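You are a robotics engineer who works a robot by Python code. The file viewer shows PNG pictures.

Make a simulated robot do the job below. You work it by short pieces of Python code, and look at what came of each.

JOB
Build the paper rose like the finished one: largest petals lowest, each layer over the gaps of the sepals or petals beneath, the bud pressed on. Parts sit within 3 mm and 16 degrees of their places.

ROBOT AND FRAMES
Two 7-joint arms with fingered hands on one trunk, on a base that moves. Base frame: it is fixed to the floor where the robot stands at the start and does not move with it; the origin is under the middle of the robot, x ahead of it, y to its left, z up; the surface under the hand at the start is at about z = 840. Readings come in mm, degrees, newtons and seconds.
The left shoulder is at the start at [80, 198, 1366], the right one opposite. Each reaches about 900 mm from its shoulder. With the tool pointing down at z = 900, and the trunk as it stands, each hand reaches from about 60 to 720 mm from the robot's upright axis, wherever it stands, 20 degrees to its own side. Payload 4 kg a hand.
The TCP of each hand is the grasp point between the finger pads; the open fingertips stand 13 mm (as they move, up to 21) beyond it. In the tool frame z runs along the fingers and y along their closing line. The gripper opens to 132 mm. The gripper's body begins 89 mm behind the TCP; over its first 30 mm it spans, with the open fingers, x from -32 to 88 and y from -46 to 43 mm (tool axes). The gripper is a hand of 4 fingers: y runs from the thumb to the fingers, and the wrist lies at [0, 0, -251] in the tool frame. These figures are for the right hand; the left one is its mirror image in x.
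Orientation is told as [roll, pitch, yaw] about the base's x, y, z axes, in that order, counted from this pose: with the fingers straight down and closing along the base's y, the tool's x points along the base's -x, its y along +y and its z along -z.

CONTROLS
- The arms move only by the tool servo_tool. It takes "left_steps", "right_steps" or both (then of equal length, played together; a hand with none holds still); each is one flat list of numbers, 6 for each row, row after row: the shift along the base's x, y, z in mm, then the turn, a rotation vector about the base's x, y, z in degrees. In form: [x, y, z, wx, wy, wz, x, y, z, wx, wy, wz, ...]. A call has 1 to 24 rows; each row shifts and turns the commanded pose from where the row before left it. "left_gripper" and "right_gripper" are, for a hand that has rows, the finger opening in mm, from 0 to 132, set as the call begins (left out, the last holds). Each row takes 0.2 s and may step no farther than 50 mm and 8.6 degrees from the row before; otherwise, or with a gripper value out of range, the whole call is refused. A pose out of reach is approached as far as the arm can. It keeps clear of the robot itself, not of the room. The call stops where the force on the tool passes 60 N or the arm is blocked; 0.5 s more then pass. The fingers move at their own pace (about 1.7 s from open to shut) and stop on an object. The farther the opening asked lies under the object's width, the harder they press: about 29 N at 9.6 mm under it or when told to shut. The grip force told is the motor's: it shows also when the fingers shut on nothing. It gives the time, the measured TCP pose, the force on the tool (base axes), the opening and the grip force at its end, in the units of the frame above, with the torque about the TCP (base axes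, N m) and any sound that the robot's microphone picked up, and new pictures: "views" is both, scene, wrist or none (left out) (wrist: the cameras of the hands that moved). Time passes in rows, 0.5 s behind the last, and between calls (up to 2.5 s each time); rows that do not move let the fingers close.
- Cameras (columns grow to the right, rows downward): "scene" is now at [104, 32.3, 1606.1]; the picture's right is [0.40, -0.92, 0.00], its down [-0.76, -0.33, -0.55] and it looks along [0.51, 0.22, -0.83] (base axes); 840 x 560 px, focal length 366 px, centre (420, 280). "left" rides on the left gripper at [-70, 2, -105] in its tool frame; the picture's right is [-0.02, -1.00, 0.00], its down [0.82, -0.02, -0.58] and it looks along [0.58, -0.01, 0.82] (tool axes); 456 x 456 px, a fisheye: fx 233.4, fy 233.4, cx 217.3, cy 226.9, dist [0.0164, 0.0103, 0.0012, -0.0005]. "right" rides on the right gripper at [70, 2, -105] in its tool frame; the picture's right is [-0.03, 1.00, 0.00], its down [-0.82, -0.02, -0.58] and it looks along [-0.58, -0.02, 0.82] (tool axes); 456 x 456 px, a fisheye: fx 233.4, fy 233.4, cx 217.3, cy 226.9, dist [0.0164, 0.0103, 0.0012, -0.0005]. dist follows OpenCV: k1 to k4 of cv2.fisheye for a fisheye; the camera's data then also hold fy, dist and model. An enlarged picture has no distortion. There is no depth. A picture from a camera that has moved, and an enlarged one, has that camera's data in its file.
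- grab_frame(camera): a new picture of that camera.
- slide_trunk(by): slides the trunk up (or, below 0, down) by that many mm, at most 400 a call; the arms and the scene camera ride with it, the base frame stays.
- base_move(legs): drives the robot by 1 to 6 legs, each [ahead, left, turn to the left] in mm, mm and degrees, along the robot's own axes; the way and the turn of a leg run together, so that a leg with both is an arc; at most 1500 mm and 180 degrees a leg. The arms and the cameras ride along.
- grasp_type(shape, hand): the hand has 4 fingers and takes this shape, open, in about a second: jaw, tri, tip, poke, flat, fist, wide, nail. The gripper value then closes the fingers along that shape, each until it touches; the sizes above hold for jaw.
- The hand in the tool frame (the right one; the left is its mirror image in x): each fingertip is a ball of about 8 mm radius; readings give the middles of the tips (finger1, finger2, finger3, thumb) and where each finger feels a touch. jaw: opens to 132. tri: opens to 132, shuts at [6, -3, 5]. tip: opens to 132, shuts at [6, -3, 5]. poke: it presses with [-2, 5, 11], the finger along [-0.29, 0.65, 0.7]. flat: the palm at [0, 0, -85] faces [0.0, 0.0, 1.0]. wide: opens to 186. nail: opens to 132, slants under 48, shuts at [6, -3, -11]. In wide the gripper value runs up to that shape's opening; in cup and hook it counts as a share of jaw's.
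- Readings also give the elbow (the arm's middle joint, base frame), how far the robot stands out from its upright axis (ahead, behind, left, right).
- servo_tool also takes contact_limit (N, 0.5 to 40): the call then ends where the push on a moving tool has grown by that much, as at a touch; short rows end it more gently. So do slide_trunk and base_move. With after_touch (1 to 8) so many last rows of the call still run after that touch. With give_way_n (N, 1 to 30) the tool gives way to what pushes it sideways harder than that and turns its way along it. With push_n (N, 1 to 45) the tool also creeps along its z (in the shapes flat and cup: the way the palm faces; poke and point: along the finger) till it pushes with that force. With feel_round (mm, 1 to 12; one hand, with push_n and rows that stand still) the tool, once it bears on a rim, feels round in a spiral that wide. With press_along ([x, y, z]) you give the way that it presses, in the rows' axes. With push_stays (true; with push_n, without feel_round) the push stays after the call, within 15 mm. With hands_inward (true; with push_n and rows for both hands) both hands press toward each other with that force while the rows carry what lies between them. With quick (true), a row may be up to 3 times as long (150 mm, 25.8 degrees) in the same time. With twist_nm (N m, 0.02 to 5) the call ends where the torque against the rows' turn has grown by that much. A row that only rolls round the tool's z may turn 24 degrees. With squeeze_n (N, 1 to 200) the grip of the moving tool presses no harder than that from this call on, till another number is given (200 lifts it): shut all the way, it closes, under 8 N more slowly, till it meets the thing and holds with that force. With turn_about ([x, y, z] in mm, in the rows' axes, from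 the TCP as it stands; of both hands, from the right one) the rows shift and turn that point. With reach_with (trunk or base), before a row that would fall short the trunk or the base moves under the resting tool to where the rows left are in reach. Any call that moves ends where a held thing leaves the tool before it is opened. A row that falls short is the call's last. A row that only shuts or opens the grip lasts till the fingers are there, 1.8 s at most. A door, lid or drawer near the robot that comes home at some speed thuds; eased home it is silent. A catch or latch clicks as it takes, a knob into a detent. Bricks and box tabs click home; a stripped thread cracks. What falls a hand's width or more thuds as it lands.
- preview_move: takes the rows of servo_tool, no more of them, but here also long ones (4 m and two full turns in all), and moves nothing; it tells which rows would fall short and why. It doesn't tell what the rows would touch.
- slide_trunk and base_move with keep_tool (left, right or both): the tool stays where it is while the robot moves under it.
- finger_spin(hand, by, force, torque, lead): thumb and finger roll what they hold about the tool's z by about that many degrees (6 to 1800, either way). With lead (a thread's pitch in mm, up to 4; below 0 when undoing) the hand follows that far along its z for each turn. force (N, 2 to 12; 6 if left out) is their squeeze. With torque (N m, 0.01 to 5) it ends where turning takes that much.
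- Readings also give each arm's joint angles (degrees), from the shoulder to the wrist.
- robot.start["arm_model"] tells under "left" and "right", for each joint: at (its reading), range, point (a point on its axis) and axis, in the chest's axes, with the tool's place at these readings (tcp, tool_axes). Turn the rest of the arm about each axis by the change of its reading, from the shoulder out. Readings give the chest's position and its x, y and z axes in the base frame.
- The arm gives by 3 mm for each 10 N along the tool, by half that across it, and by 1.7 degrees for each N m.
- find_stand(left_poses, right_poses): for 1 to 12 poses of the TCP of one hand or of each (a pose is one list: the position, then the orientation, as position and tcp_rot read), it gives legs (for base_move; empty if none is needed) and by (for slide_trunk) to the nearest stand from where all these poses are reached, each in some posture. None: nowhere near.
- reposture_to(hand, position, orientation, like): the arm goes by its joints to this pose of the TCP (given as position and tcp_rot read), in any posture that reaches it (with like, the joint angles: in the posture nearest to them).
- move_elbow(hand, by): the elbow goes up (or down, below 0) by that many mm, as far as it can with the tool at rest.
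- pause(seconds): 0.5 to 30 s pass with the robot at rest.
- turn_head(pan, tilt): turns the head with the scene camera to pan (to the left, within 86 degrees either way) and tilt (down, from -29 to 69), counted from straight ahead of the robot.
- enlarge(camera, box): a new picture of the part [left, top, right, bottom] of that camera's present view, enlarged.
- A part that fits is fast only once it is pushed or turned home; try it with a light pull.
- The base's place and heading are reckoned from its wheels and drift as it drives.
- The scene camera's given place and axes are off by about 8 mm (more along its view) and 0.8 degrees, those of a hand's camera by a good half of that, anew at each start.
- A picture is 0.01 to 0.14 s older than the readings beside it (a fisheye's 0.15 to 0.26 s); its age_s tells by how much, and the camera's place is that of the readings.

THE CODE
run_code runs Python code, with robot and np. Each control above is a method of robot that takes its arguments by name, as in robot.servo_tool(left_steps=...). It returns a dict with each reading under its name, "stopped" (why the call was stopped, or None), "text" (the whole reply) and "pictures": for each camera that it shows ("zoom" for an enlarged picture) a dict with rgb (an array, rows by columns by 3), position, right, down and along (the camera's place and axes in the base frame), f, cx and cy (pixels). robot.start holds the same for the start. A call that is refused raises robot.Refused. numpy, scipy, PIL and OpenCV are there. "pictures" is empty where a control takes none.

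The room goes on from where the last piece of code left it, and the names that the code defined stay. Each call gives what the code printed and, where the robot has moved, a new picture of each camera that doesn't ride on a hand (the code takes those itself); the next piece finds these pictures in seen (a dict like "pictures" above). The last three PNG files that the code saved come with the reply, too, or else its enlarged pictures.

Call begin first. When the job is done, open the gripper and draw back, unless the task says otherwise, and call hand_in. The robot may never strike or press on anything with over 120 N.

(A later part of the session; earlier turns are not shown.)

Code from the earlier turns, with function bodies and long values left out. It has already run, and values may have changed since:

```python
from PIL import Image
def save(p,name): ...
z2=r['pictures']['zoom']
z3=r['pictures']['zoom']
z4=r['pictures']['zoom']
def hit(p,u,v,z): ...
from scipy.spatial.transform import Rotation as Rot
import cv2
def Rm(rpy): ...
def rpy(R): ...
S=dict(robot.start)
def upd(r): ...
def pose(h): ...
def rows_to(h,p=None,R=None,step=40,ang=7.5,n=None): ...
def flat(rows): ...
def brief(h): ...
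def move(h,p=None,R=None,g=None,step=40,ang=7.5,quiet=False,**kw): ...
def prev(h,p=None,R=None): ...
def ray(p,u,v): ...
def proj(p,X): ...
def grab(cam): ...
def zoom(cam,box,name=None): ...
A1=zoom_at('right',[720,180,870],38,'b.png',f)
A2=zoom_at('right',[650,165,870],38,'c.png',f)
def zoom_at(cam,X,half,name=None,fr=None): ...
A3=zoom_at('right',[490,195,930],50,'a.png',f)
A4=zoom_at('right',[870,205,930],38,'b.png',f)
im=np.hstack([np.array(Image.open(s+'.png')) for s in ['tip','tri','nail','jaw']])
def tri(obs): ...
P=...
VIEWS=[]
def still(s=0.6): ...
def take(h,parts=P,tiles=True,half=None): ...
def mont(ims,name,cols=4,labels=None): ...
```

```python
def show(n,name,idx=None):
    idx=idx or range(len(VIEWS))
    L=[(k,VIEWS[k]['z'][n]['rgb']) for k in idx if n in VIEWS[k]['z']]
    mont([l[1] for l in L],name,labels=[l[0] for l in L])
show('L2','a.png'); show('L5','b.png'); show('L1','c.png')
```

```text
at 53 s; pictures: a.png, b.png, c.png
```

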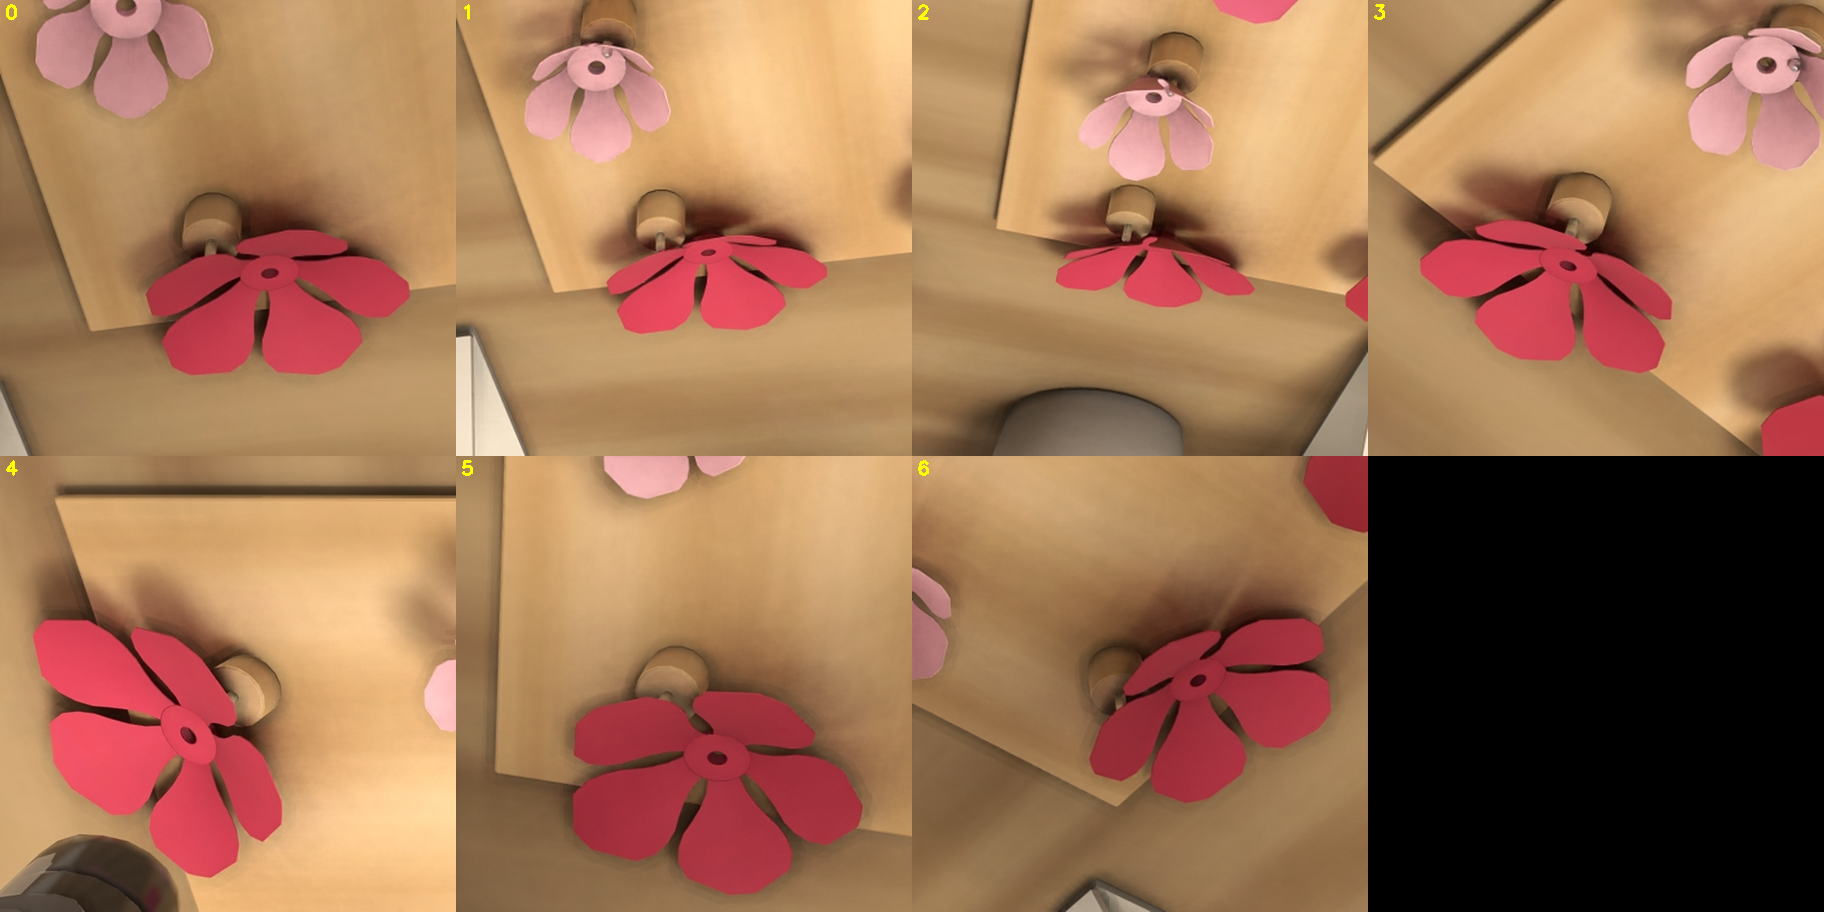

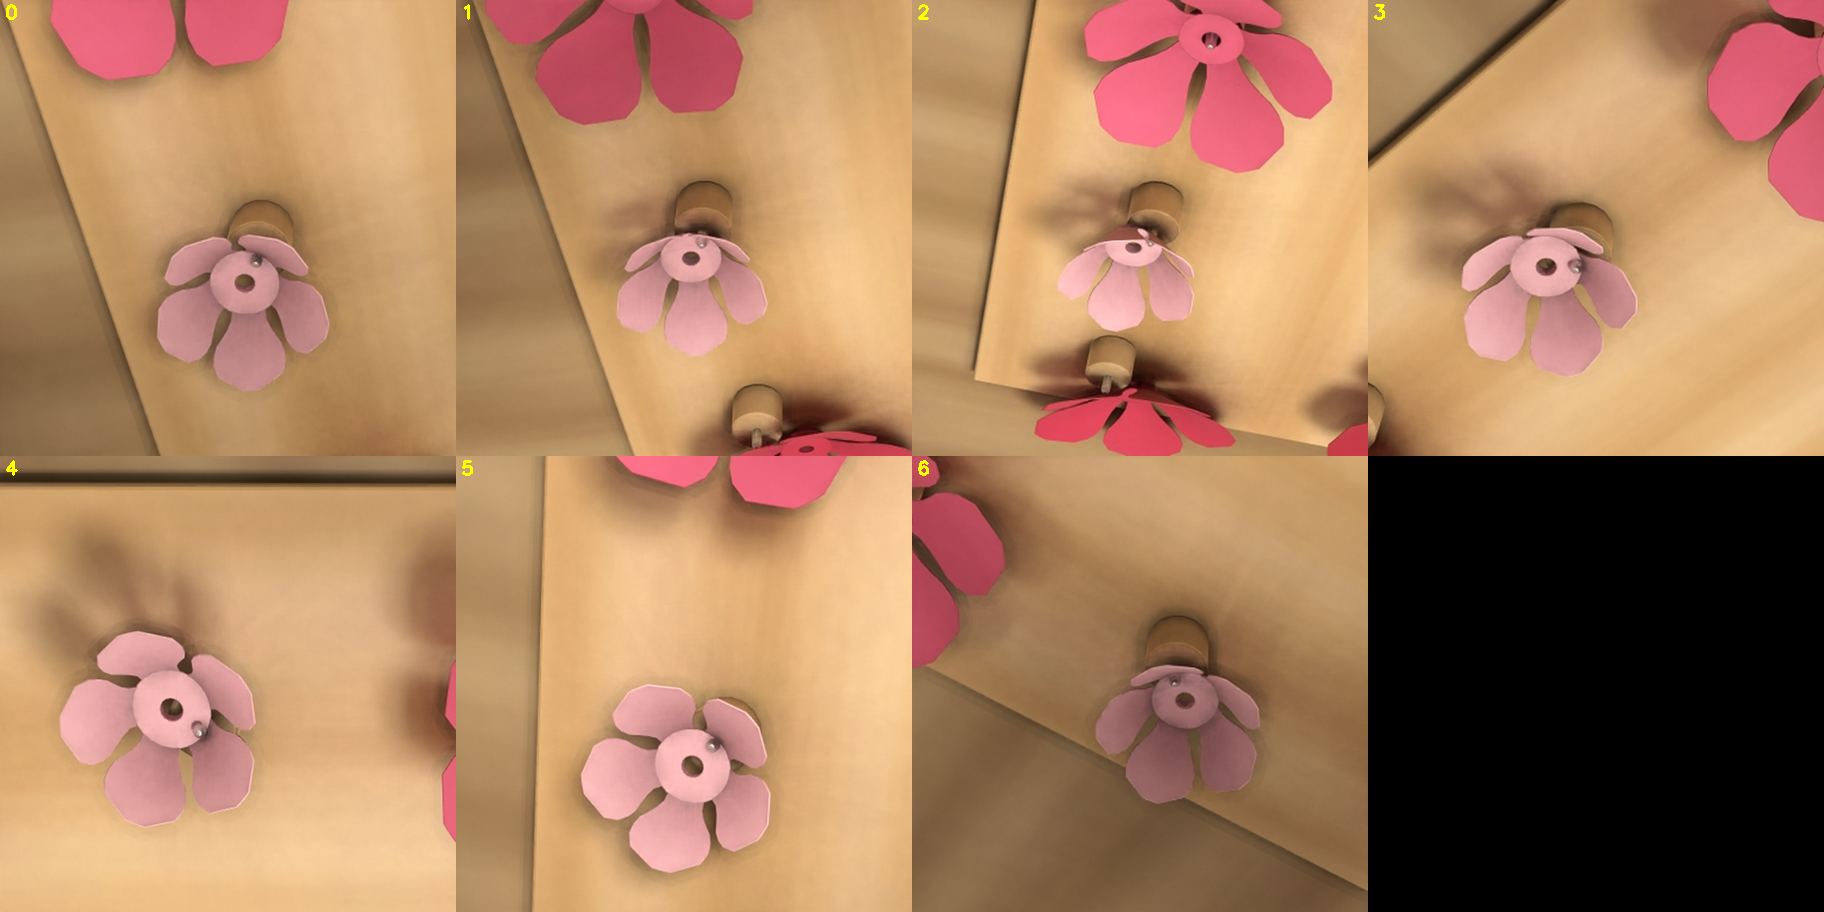

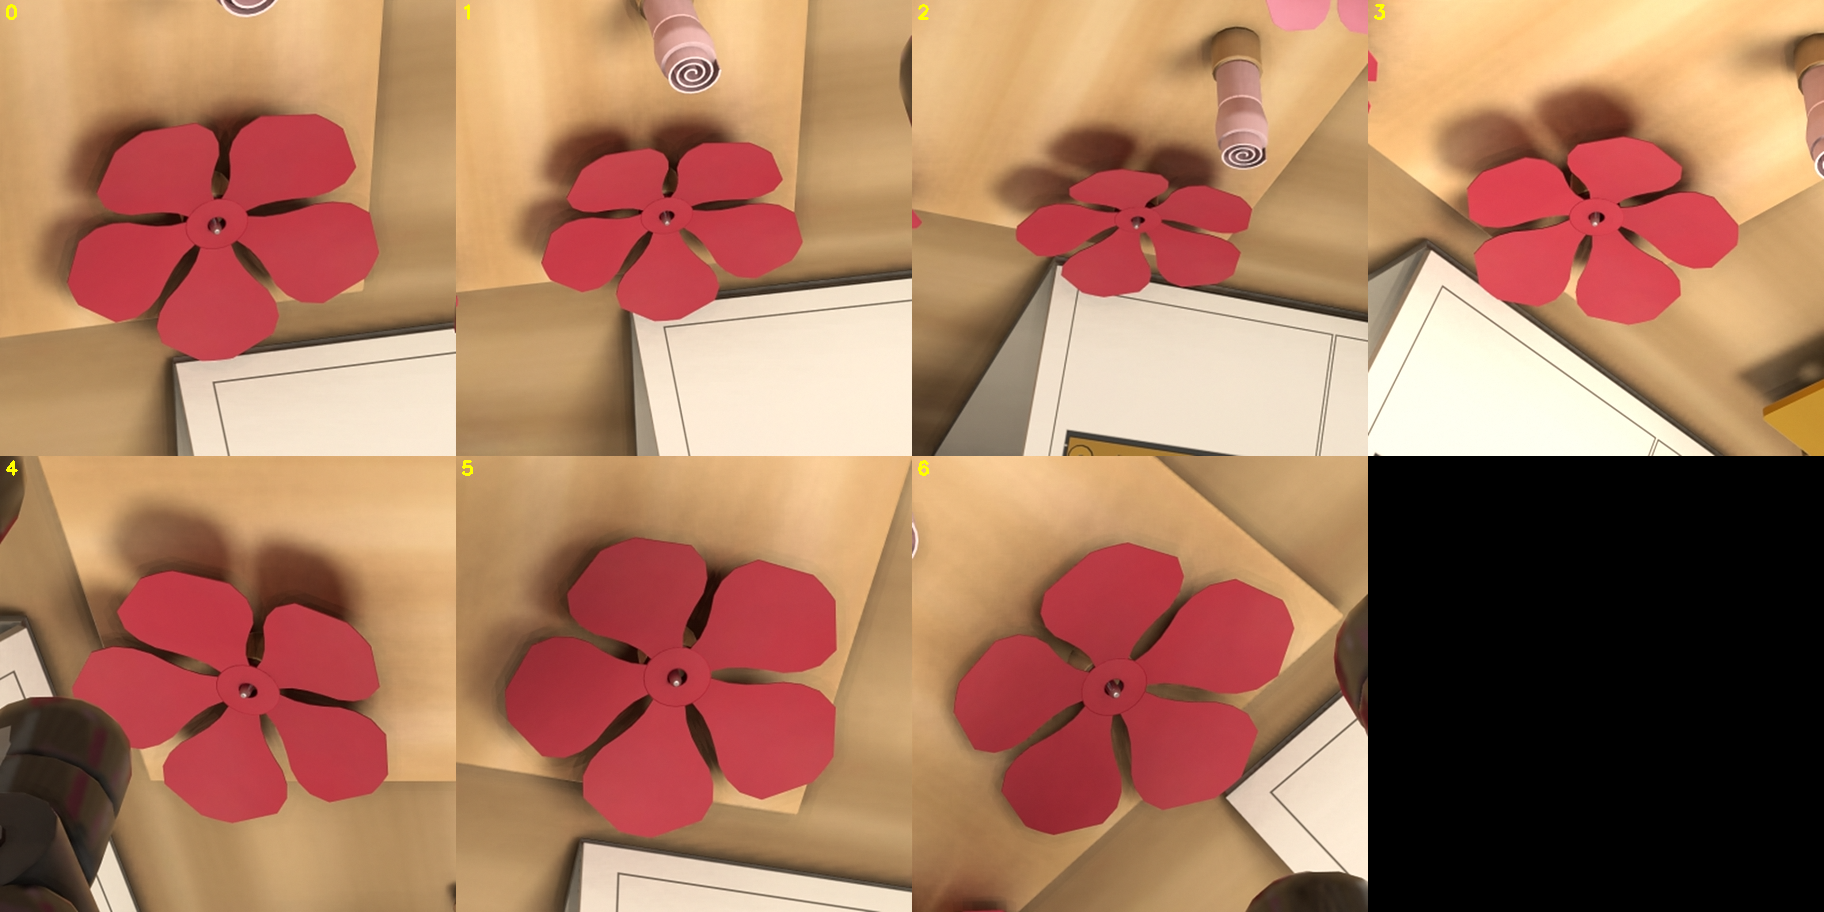

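```python
from scipy.optimize import least_squares
from scipy.sparse import lil_matrix
def Rc(p): 
    M=np.stack([p['right'],p['down'],p['along']],1); U,_,Vt=np.linalg.svd(M); return U@Vt
for V in VIEWS:
    p,R=V['tcp']; print(np.round(R.T@(V['f']['position']-p),2), np.round(Rot.from_matrix(R.T@Rc(V['f'])).as_rotvec(degrees=True),2))
sift=cv2.SIFT_create(contrastThreshold=0.02)
def feats(V):
    if 'kp' in V: return
    K=[];D=[]
    for t in V['tiles']+list(V['z'].values()):
        g=cv2.cvtColor(t['rgb'],cv2.COLOR_RGB2GRAY)
        k,d=sift.detectAndCompute(g,None)
        if d is None: continue
        for kk,dd in zip(k,d):
            if kk.size>14: continue
            K.append([(kk.pt[0]+0.25-t['cx'])/t['f'],(kk.pt[1]+0.25-t['cy'])/t['f'],1]); D.append(dd)
    K=np.array(K); V['kp']=K/np.linalg.norm(K,axis=1)[:,None]; D=np.array(D); V['de']=np.sqrt(D/D.sum(1)[:,None]).astype(np.float32)
def match(Va,Vb,tol=5):
    m=cv2.BFMatcher().knnMatch(Va['de'],Vb['de'],k=2); out=[]
    Ra,Rb=Rc(Va['f']),Rc(Vb['f']); ca,cb=Va['f']['position'],Vb['f']['position']
    for a,b in m:
        if a.distance<0.75*b.distance:
            da=Ra@Va['kp'][a.queryIdx]; db=Rb@Vb['kp'][a.trainIdx]
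            n=np.cross(da,db)
            if np.linalg.norm(n)<0.12: continue
            e=abs((cb-ca)@n)/np.linalg.norm(n)
            t=np.linalg.lstsq(np.stack([da,-db],1),cb-ca,rcond=None)[0]
            X=ca+da*t[0]
            if e<tol and t.min()>120 and t.max()<600 and X[2]>825: out.append((a.queryIdx,a.trainIdx,X))
    return out
for V in VIEWS: feats(V); print(len(V['kp']),end=' ')
M={}
for i in range(len(VIEWS)):
    for j in range(i+1,len(VIEWS)):
        M[i,j]=match(VIEWS[i],VIEWS[j],8)
print({k:len(v) for k,v in M.items()})
show('pin','a.png'); show('bud','b.png'); show('L4','c.png')
```

```text
[  71.2     1.64 -104.6 ] [-27.57 -28.02  88.18]
[  67.71    2.12 -105.92] [-27.44 -28.05  88.17]
[  69.02    1.7  -105.08] [-27.32 -28.1   88.21]
[  69.99    1.87 -104.97] [-27.28 -28.17  88.13]
[  69.17    0.34 -106.3 ] [-27.39 -28.11  88.31]
[  69.12    1.88 -103.85] [-27.45 -28.2   88.3 ]
[  70.11    1.43 -105.24] [-27.36 -27.89  88.35]
3134 3317 4664 3433 3504 2770 3172 {(0, 1): 182, (0, 2): 77, (0, 3): 114, (0, 4): 39, (0, 5): 195, (0, 6): 74, (1, 2): 84, (1, 3): 68, (1, 4): 37, (1, 5): 144, (1, 6): 43, (2, 3): 132, (2, 4): 45, (2, 5): 67, (2, 6): 24, (3, 4): 141, (3, 5): 87, (3, 6): 26, (4, 5): 66, (4, 6): 14, (5, 6): 68}
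at 53 s; pictures: a.png, b.png, c.png
```

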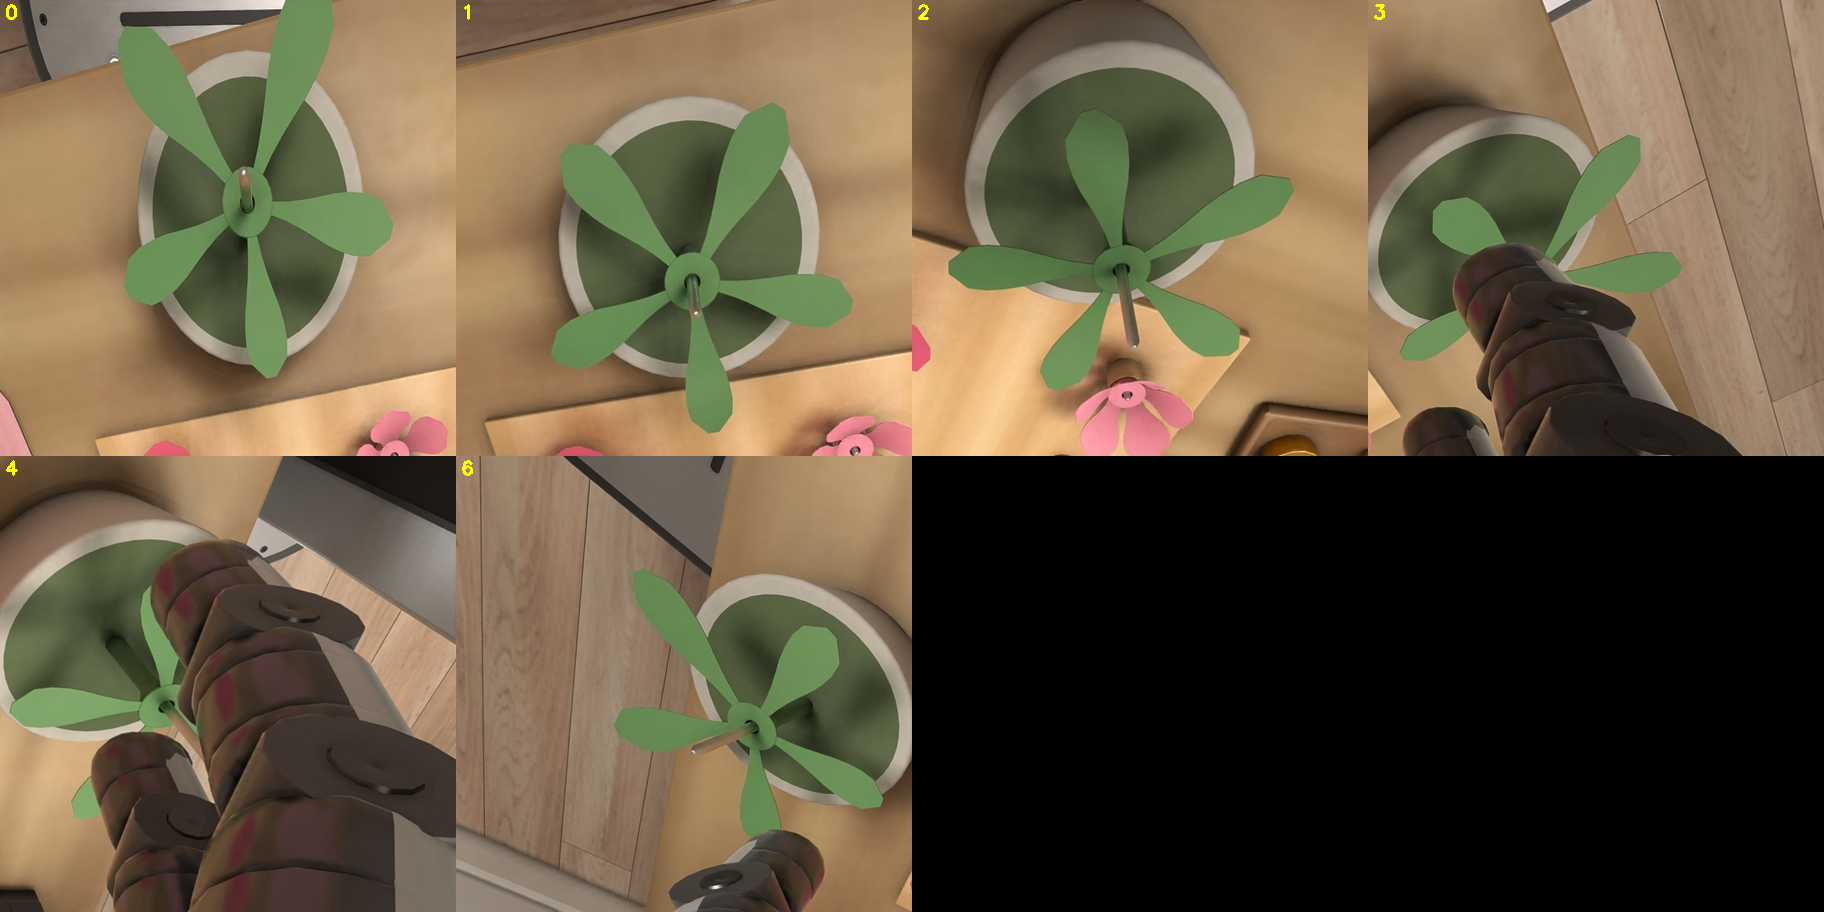

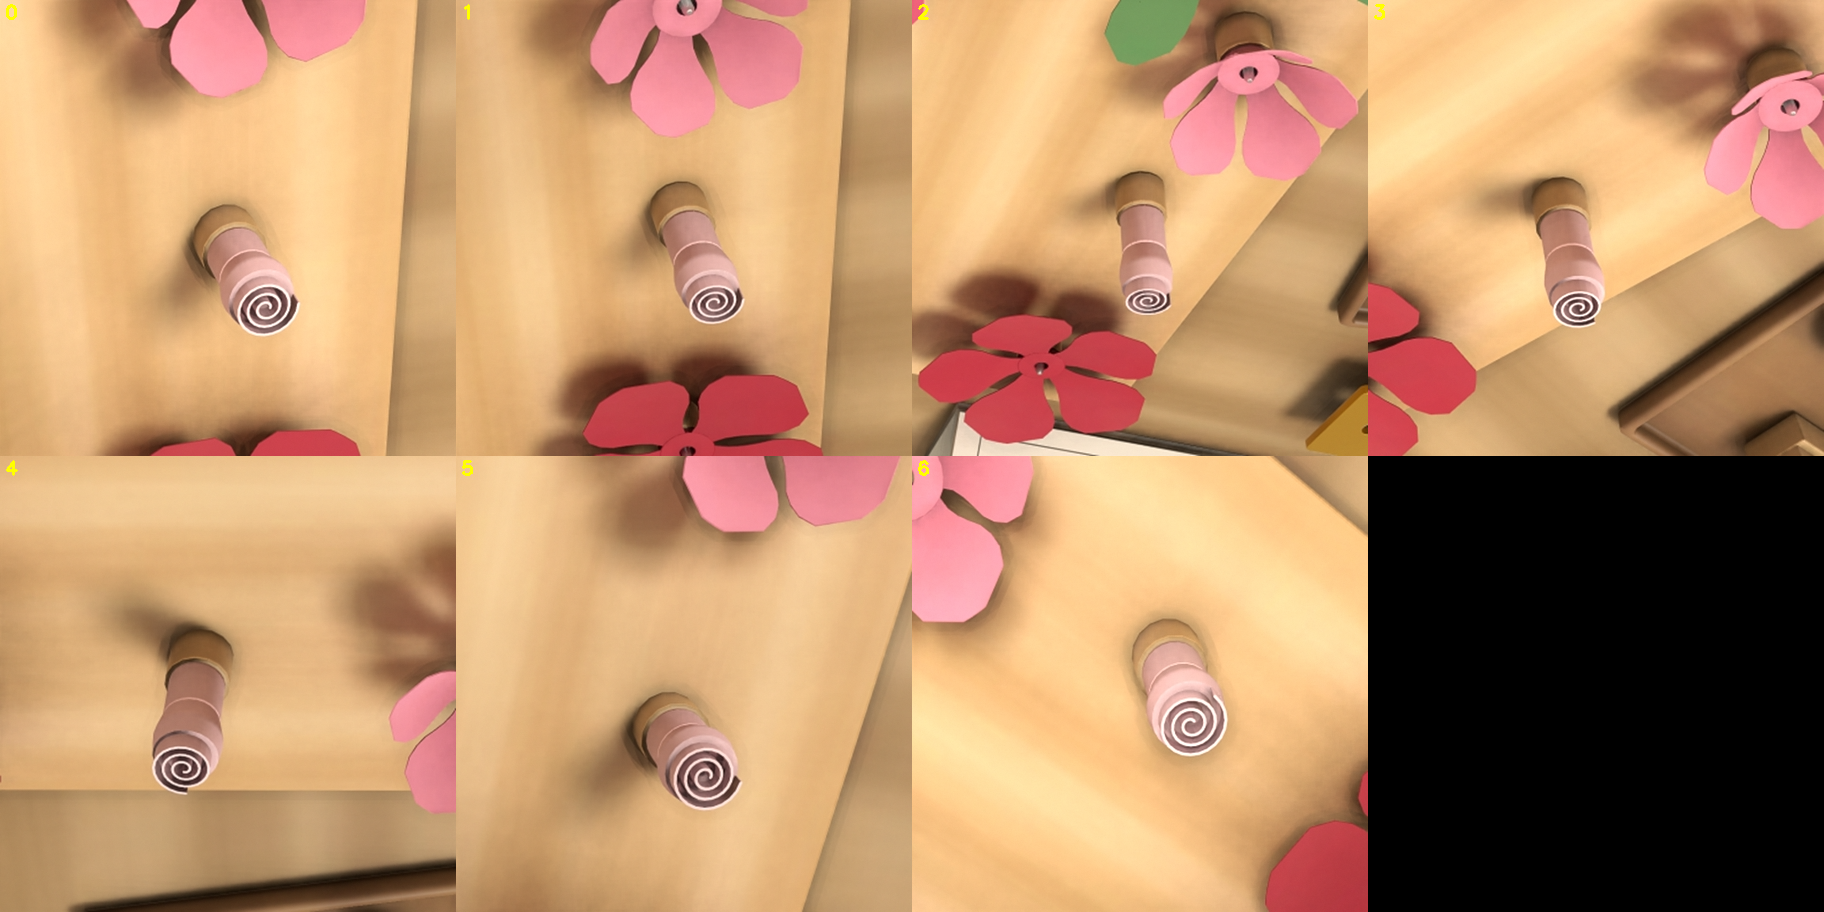

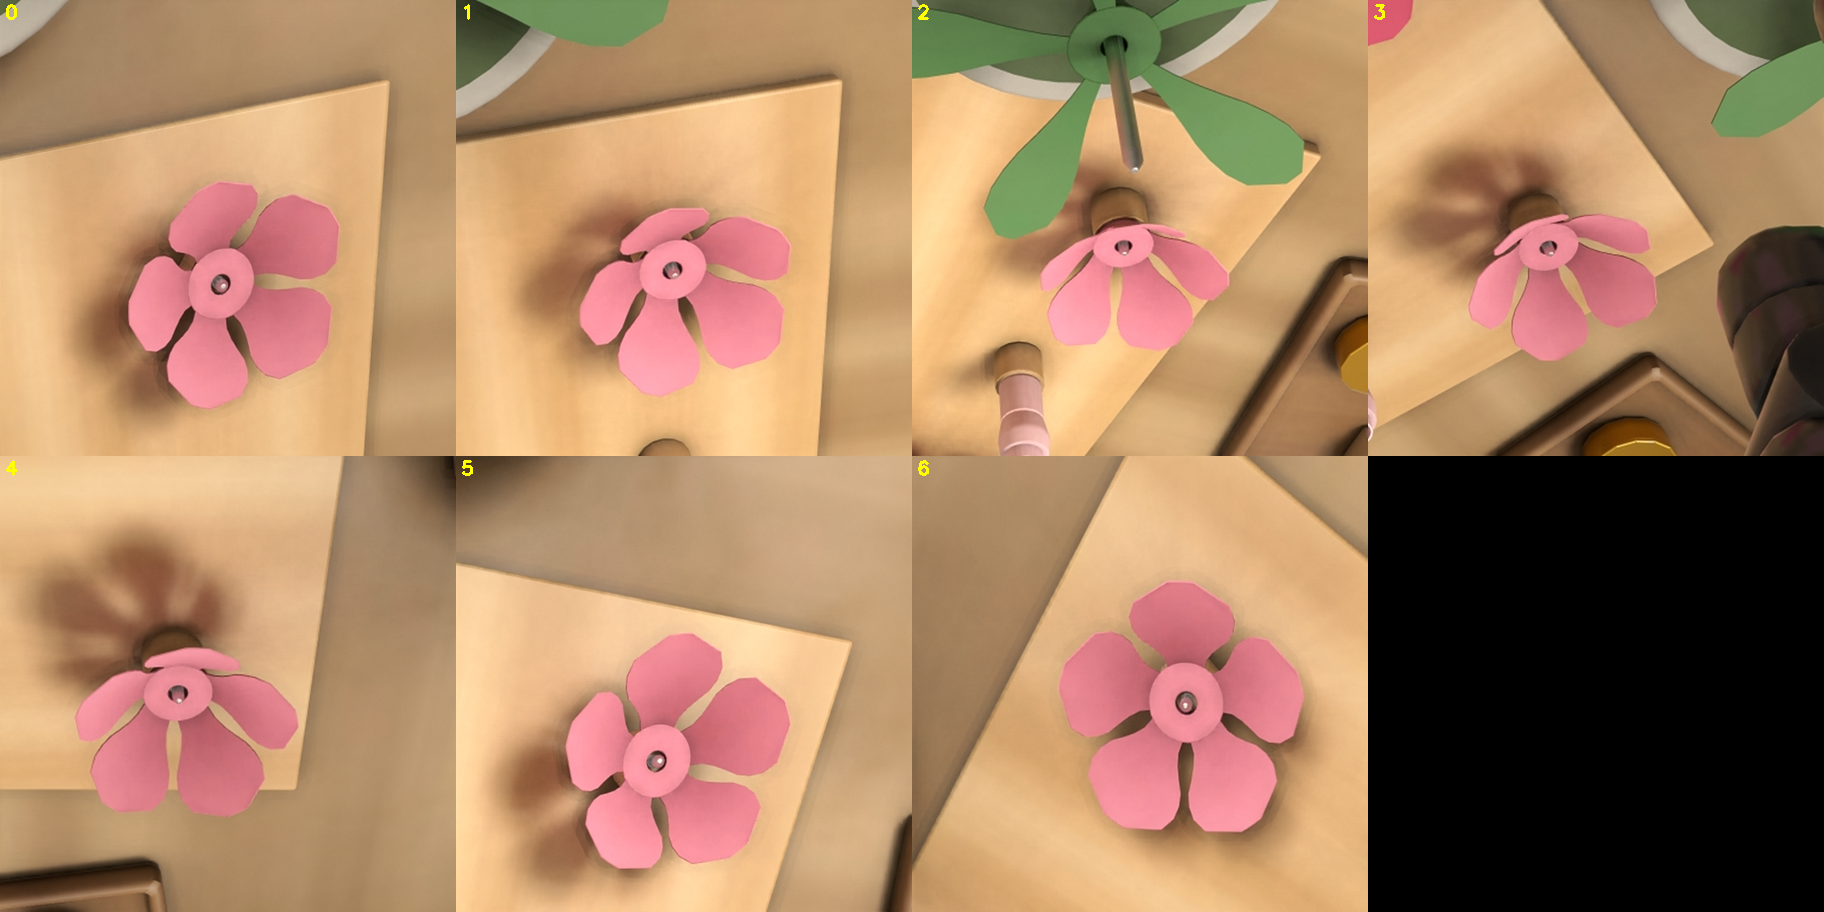

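```python
move('right',[600,100,1010],Rm([0,0,0]))
move('right',[520,-120,1000],Rm([0,0,0]))
for p,o in [([600,330,1000],[0,0,0]),([640,230,1000],[0,0,-30]),([520,230,1010],[0,0,-80]),([560,250,1000],[0,0,-150]),([450,260,1000],[0,-10,-170])]:
    prev('left',p,Rm(o))
```

```text
right [598.4, 100.2, 1009.8] [0.1, 0.4, -0.3] F [0.9, 0.3, -0.7] w 132.0 gf 0.1 stop None t 55.2
right [520.5, -118.1, 1000.0] [0.0, 0.0, 0.2] F [0.0, -0.2, 0.2] w 132.0 gf 0.2 stop None t 57.0
every row is in reach
left fingertips at the last pose, as now bent (base frame): [[618.0, 405.0, 993.0], [582.0, 406.0, 994.0], [582.0, 258.0, 993.0], [618.0, 257.0, 992.0]]
every row is in reach
left fingertips at the last pose, as now bent (base frame): [[692.0, 287.0, 993.0], [661.0, 305.0, 994.0], [587.0, 177.0, 993.0], [618.0, 159.0, 992.0]]
left hand would fall short: row 5, 6, 7, 8, 9, 10, 11, 12 (row 5: the arm would meet the robot's body; short by 7.0 mm and 2.0 degrees; another posture of the arm reaches the last pose; with reach_with the robot looks for a place from which the rows are in reach)
left fingertips at the last pose, as now bent (base frame): [[596.0, 227.0, 1002.0], [589.0, 262.0, 1003.0], [444.0, 237.0, 1003.0], [450.0, 201.0, 1002.0]]
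every row is in reach
left fingertips at the last pose, as now bent (base frame): [[581.0, 178.0, 993.0], [613.0, 196.0, 993.0], [539.0, 324.0, 993.0], [508.0, 306.0, 992.0]]
left hand would fall short: row 4, 5, 6, 7, 8, 9, 10, 11, 12 (row 4: the arm would meet the robot's body; short by 25.0 mm and 15.0 degrees; another posture of the arm reaches the last pose; with reach_with the robot looks for a place from which the rows are in reach)
left fingertips at the last pose, as now bent (base frame): [[444.0, 186.0, 996.0], [479.0, 192.0, 991.0], [454.0, 338.0, 990.0], [419.0, 332.0, 995.0]]
at 57 s; pictures: scene
```

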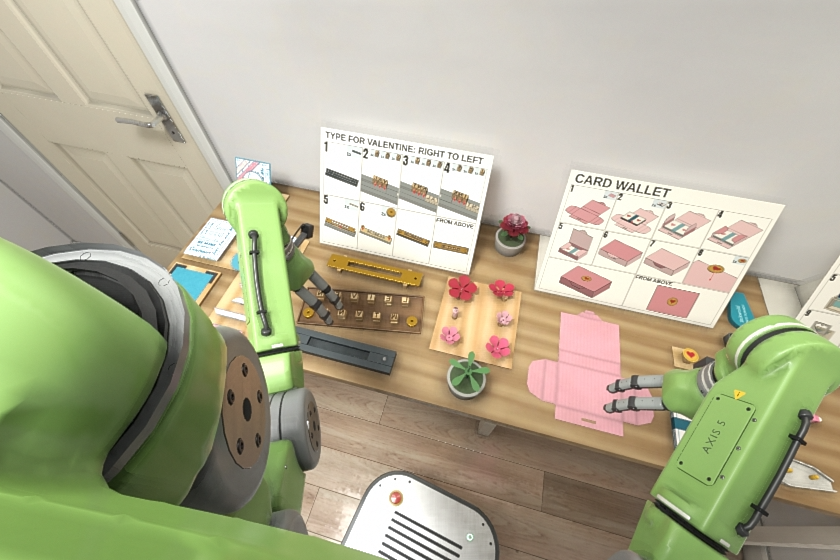

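```python
for p,o in [([590,330,1000],[0,0,0]),([650,220,990],[0,0,-20]),([620,220,990],[0,0,-80]),([560,250,1000],[0,0,-150]),([540,300,990],[-15,0,-200]),([540,330,990],[-20,0,-240])]:
    r=move('left',p,Rm(o)); V=take('left'); print(list(V['z']))
mont([V['f']['rgb'] for V in VIEWS[7:]],'a.png')
show('pin','b.png',range(7,len(VIEWS)));show('L2','c.png',range(7,len(VIEWS)))
print(S['left_joint angles'])
```

```text
left [591.8, 331.0, 1001.1] [0.0, 0.1, -0.3] F [0.3, 0.8, 0.4] w 132.0 gf 0.0 stop None t 59.6
['pin', 'L1', 'L2', 'L3', 'L4', 'L5', 'bud']
left [649.3, 221.2, 989.3] [0.2, -0.1, -19.9] F [0.0, 0.2, 0.4] w 132.0 gf 0.1 stop None t 61.6
['pin', 'L1', 'L2', 'L3', 'L4', 'L5', 'bud']
left [617.0, 219.3, 988.6] [-0.1, -0.2, -80.1] F [-1.1, -0.1, 0.2] w 132.0 gf 0.1 stop None t 64.4
['pin', 'L1', 'L2', 'L3', 'L4', 'L5', 'bud']
left [560.6, 249.0, 999.1] [-0.2, 0.0, -150.3] F [0.0, 0.4, -0.6] w 132.0 gf 0.1 stop None t 67.5
['pin', 'L1', 'L2', 'L3', 'L4', 'L5', 'bud']
left [540.2, 300.5, 989.7] [-15.1, -0.1, 160.2] F [-0.7, -0.1, -0.8] w 132.0 gf 0.1 stop None t 70.1
['pin', 'L1', 'L2', 'L3', 'L4', 'L5', 'bud']
left [540.6, 331.3, 991.8] [-19.9, 0.1, 120.0] F [-0.4, -1.3, -0.3] w 132.0 gf 0.1 stop None t 72.9
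['pin', 'L1', 'L2', 'L3', 'L4', 'L5', 'bud']
[-13.3, -24.8, 40.0, 109.8, 40.4, -141.0, -88.9]
at 74 s; pictures: scene, a.png, b.png, c.png
```

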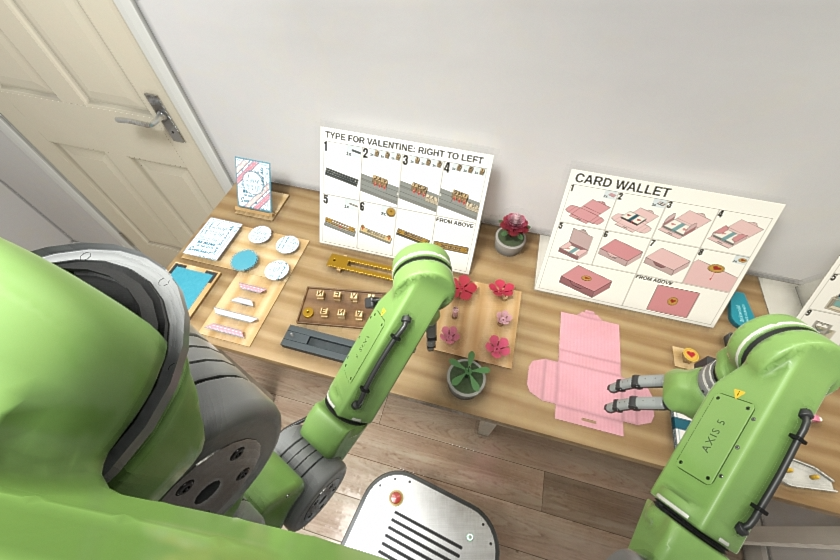

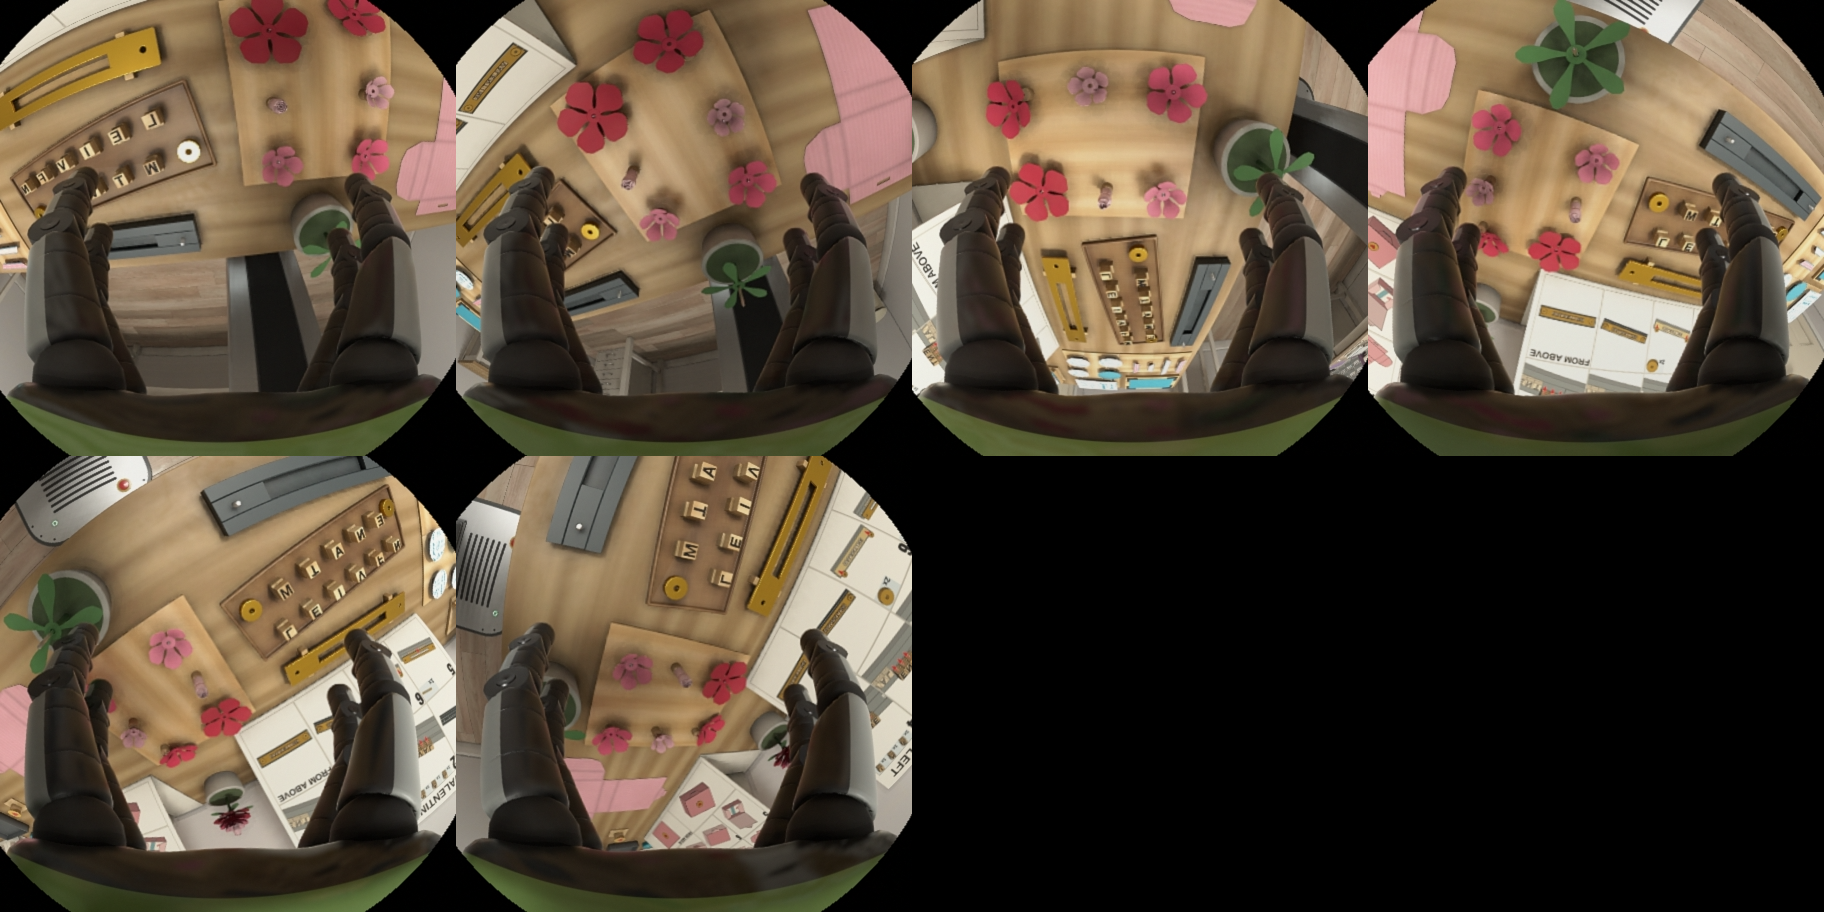

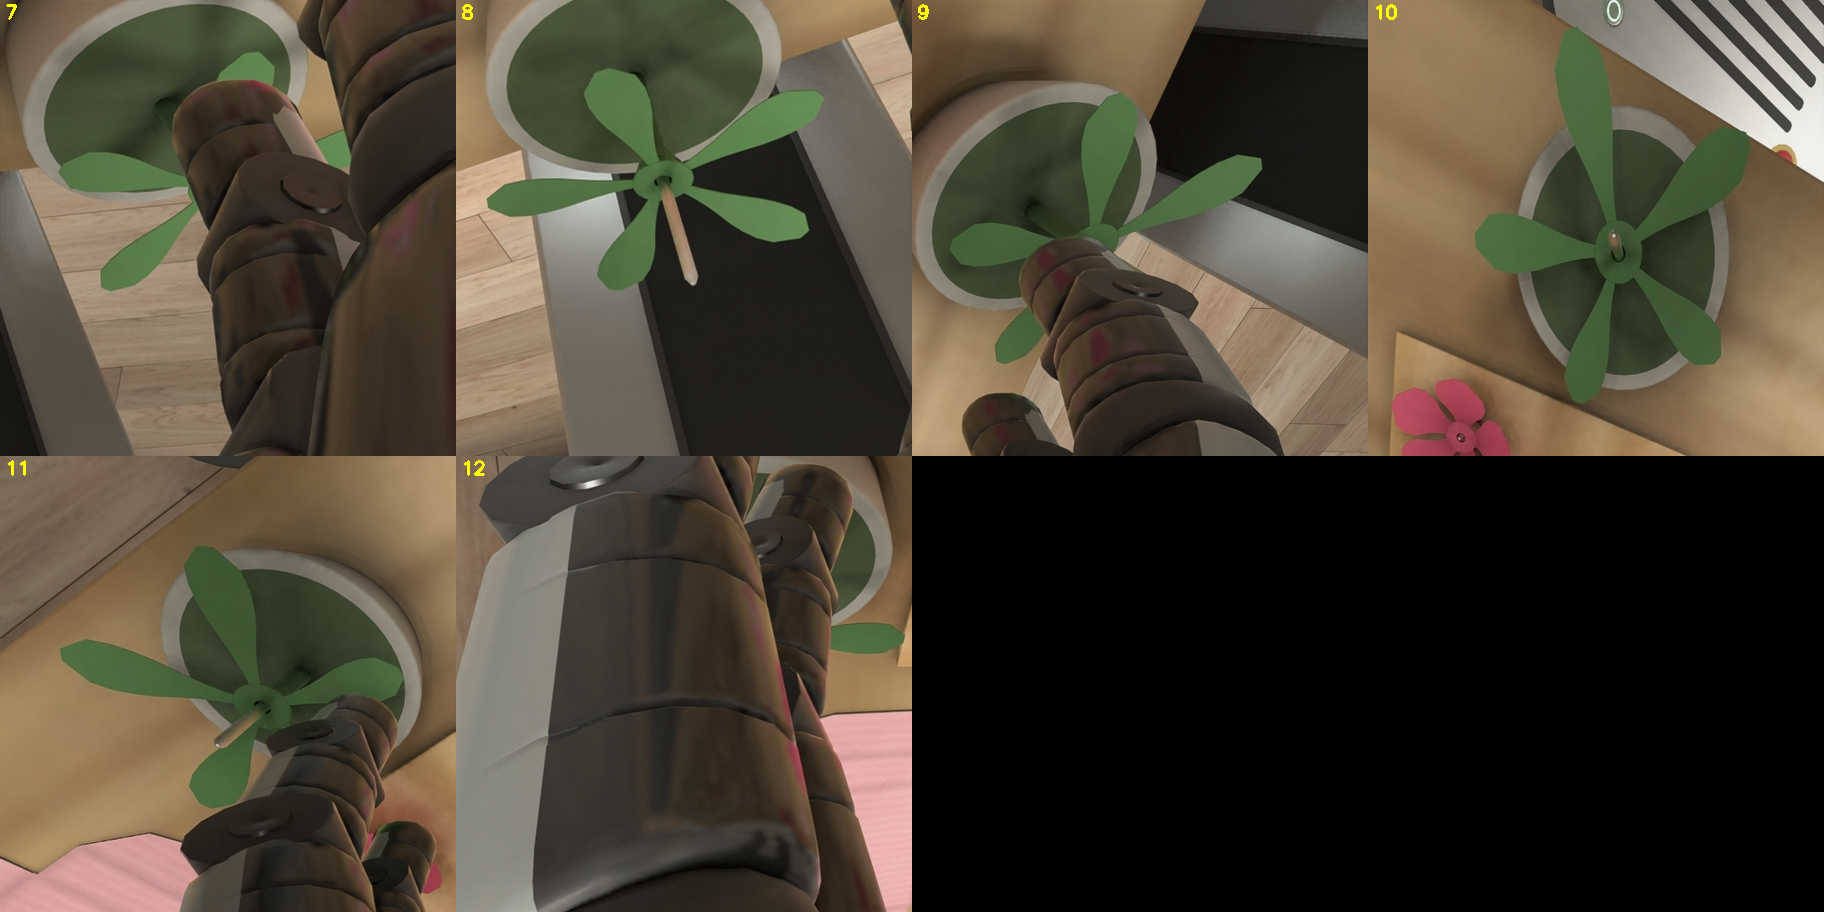

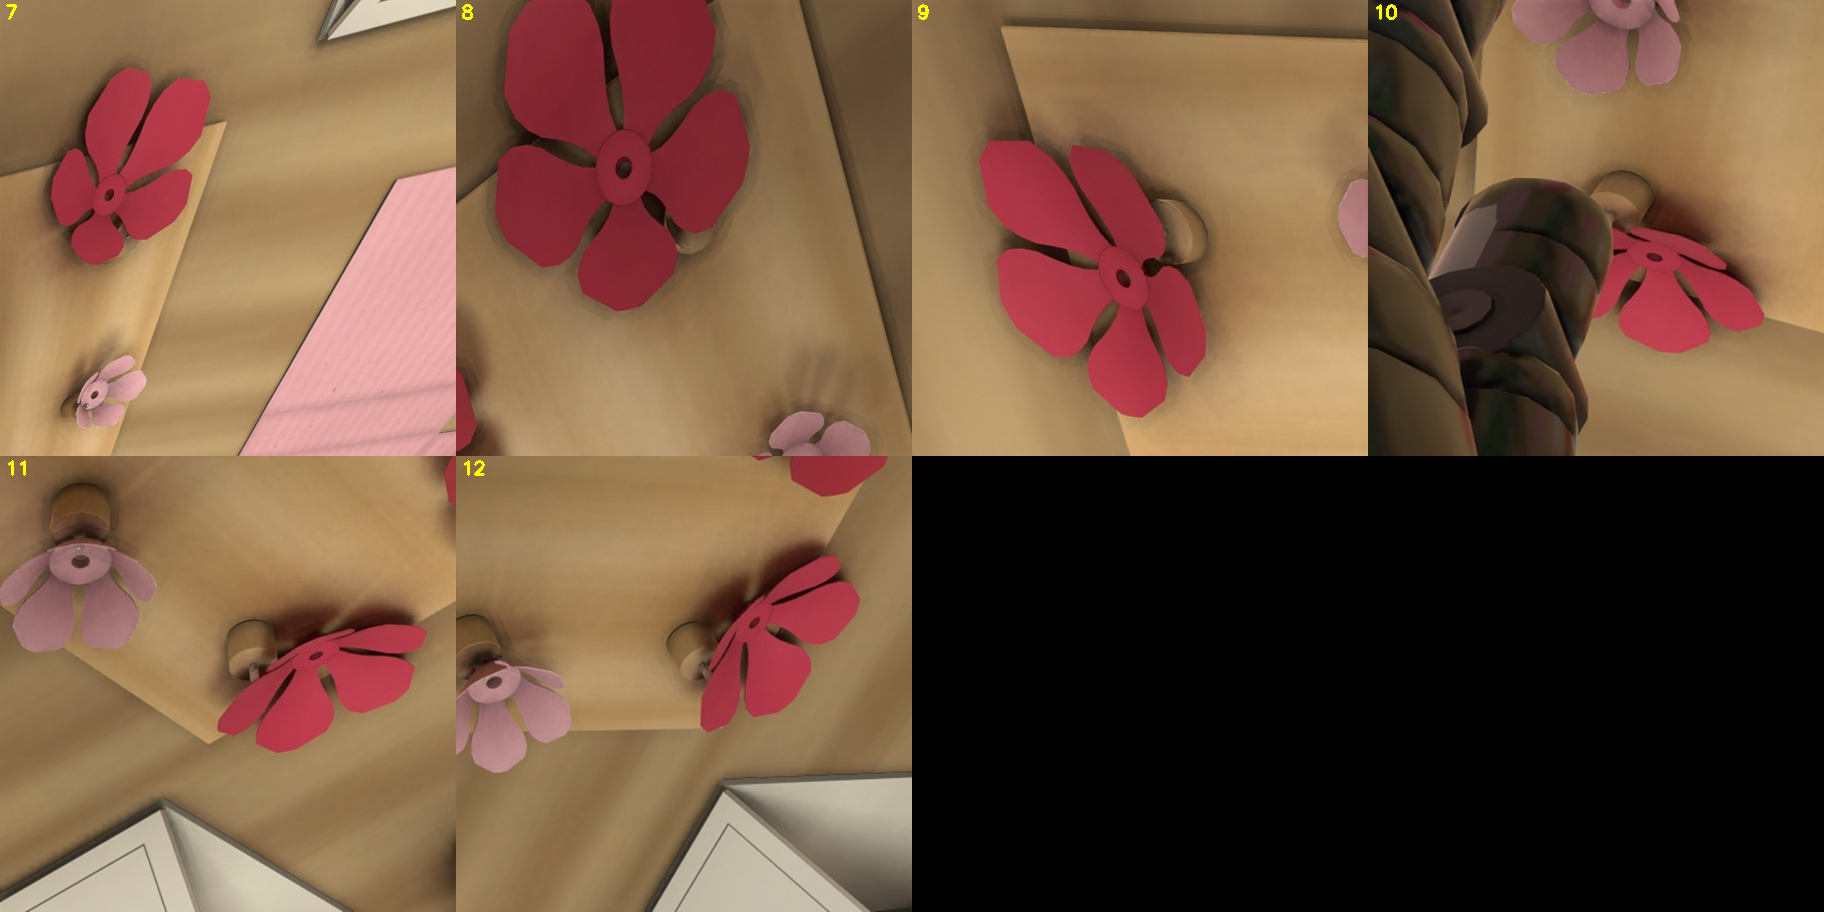

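```python
for V in VIEWS: feats(V)
for i in range(len(VIEWS)):
    for j in range(i+1,len(VIEWS)):
        if (i,j) not in M: M[i,j]=match(VIEWS[i],VIEWS[j],10)
NOM={}
for h in('right','left'):
    Vs=[V for V in VIEWS if V['h']==h]
    t=np.mean([V['tcp'][1].T@(V['f']['position']-V['tcp'][0]) for V in Vs],0)
    Rr=Rot.from_matrix([V['tcp'][1].T@Rc(V['f']) for V in Vs]).mean().as_matrix()
    NOM[h]=(t,Rr); print(h,t.round(2))
def solveBA(VIEWS,M,x0=None,sp=0.8,sr=0.12):
    n=len(VIEWS)
    I=[];J=[];DA=[];DB=[]
    for (i,j),m in M.items():
        seen_=set()
        for a,b,X in m:
            key=tuple(np.round(X/1.5))
            if key in seen_: continue
            seen_.add(key)
            I.append(i);J.append(j);DA.append(VIEWS[i]['kp'][a]);DB.append(VIEWS[j]['kp'][b])
    I,J,DA,DB=map(np.array,(I,J,DA,DB))
    C0=np.array([V['f']['position'] for V in VIEWS]); Q0=np.array([Rc(V['f']) for V in VIEWS])
    def unpack(x):
        y=x[12:].reshape(n,6)
        return C0+y[:,:3], Rot.from_rotvec(y[:,3:],degrees=True).as_matrix()@Q0
    def mount(x,h):
        m=x[:6] if h=='right' else x[6:12]
        return NOM[h][0]+m[:3], Rot.from_rotvec(m[3:],degrees=True).as_matrix()@NOM[h][1]
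    def epi(x):
        C,Q=unpack(x)
        da=np.einsum('nij,nj->ni',Q[I],DA); db=np.einsum('nij,nj->ni',Q[J],DB); b=C[J]-C[I]
        e=np.einsum('ni,ni->n',np.cross(da,db),b)
        return e/np.sqrt((np.cross(da,b)**2).sum(1)+(np.cross(db,b)**2).sum(1))*1000
    def pri(x):
        C,Q=unpack(x); r=[]
        for k,V in enumerate(VIEWS):
            t,Rr=mount(x,V['h']); Rt=Q[k]@Rr.T; pt=C[k]-Rt@t
            t0,Rn=NOM[V['h']]; R2=Q0[k]@Rn.T; p2=C0[k]-R2@t0
            for pp,RR in (V['tcp'],(p2,R2)):
                r+=list((pt-pp)/sp)+list(Rot.from_matrix(Rt@RR.T).as_rotvec(degrees=True)/sr)
        r+=list(x[0:3]/3)+list(x[3:6]/0.4)+list(x[6:9]/3)+list(x[9:12]/0.4)
        return np.array(r)
    x=np.zeros(12+6*n) if x0 is None else x0
    for sc in (8,3,1.5,1,0.8,0.8):
        e=epi(x); w=1/(1+(e/sc)**2)
        sol=least_squares(lambda x: np.concatenate([epi(x)*w/max(sc,1),pri(x)]),x,max_nfev=8); x=sol.x
        e=epi(x); print(sc,len(e),np.median(abs(e)).round(3),(abs(e)<1).mean().round(2))
    cov=np.linalg.inv(sol.jac.T@sol.jac)
    print('mount',x[:12].round(2),'\nsd',np.sqrt(np.diag(cov))[:12].round(2))
    print(np.round(pri(x)[:-12].reshape(-1,12)*np.array([sp]*3+[sr]*3+[sp]*3+[sr]*3),2))
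    return x,unpack(x),{h:mount(x,h) for h in NOM}
np.set_printoptions(suppress=True,linewidth=170)
xBA,(CB,QB),MOUNT=solveBA(VIEWS,M)
print(MOUNT)
```

```text
right [  69.47    1.57 -105.14]
left [ -69.12    1.6  -104.43]
8 3627 1.886 0.34
3 3627 0.913 0.53
1.5 3627 0.609 0.62
1 3627 0.487 0.64
0.8 3627 0.445 0.66
0.8 3627 0.421 0.67
mount [ 2.32  0.76  0.9   0.16  0.05 -0.7   4.04  0.71  1.45 -0.32  0.18  0.48] 
sd [0.48 0.4  1.3  0.04 0.04 0.12 0.44 0.37 1.28 0.05 0.05 0.12]
[[-0.69 -0.09 -0.96  0.12 -0.03  0.07  0.9  -0.49 -0.52 -0.    0.04 -0.01]
 [ 0.51  0.23  0.5   0.04  0.02  0.06 -1.27 -0.45 -0.3   0.02  0.03 -0.01]
 [ 0.23  0.    0.51 -0.05 -0.04 -0.02 -0.11 -0.21  0.51  0.03 -0.04 -0.01]
 [-0.36 -0.56 -0.25 -0.08 -0.08  0.11 -0.03 -0.13 -0.08  0.01  0.05  0.05]
 [ 0.51  0.62  0.9  -0.02 -0.01 -0.06 -0.75  0.07 -0.27 -0.03 -0.    0.02]
 [-0.05  0.53 -0.86 -0.   -0.1  -0.08 -0.26  0.27  0.38 -0.    0.01  0.  ]
 [-0.24  0.33  0.14  0.06  0.02 -0.07  0.41 -0.32  0.24 -0.13 -0.   -0.01]
 [ 0.32 -0.54 -0.58 -0.02 -0.01  0.04  0.03 -0.46  0.62 -0.07 -0.01  0.  ]
 [ 0.43  0.61  0.28  0.05  0.05  0.09 -0.6  -0.28  0.64  0.05 -0.06  0.04]
 [ 0.64  0.61 -0.92  0.02  0.01 -0.03 -0.29 -0.21 -0.08  0.02 -0.04  0.03]
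 [ 0.5   0.25  0.66 -0.06  0.07 -0.09  0.67 -0.51 -0.25  0.11  0.   -0.05]
 [ 0.04  0.44  0.54 -0.03  0.    0.02 -0.76  0.2  -0.2  -0.02  0.06  0.03]
 [ 0.12  0.4   0.22  0.02 -0.03 -0.06  0.1  -0.32 -0.88 -0.03  0.02 -0.06]]
{'right': (array([  71.7946448 ,    2.32389005, -104.24074117]), array([[-0.012406  , -0.81651887, -0.57718544],
       [ 0.99991952, -0.00859901, -0.00932758],
       [ 0.00265292, -0.5772547 ,  0.81655984]])), 'left': (array([ -65.07725946,    2.31303401, -102.97306776]), array([[-0.01735972,  0.81465238,  0.57968969],
       [-0.99983666, -0.01706074, -0.00596581],
       [ 0.00502987, -0.57969857,  0.81481548]]))}
at 74 s; pictures: none, as the robot has not moved
```

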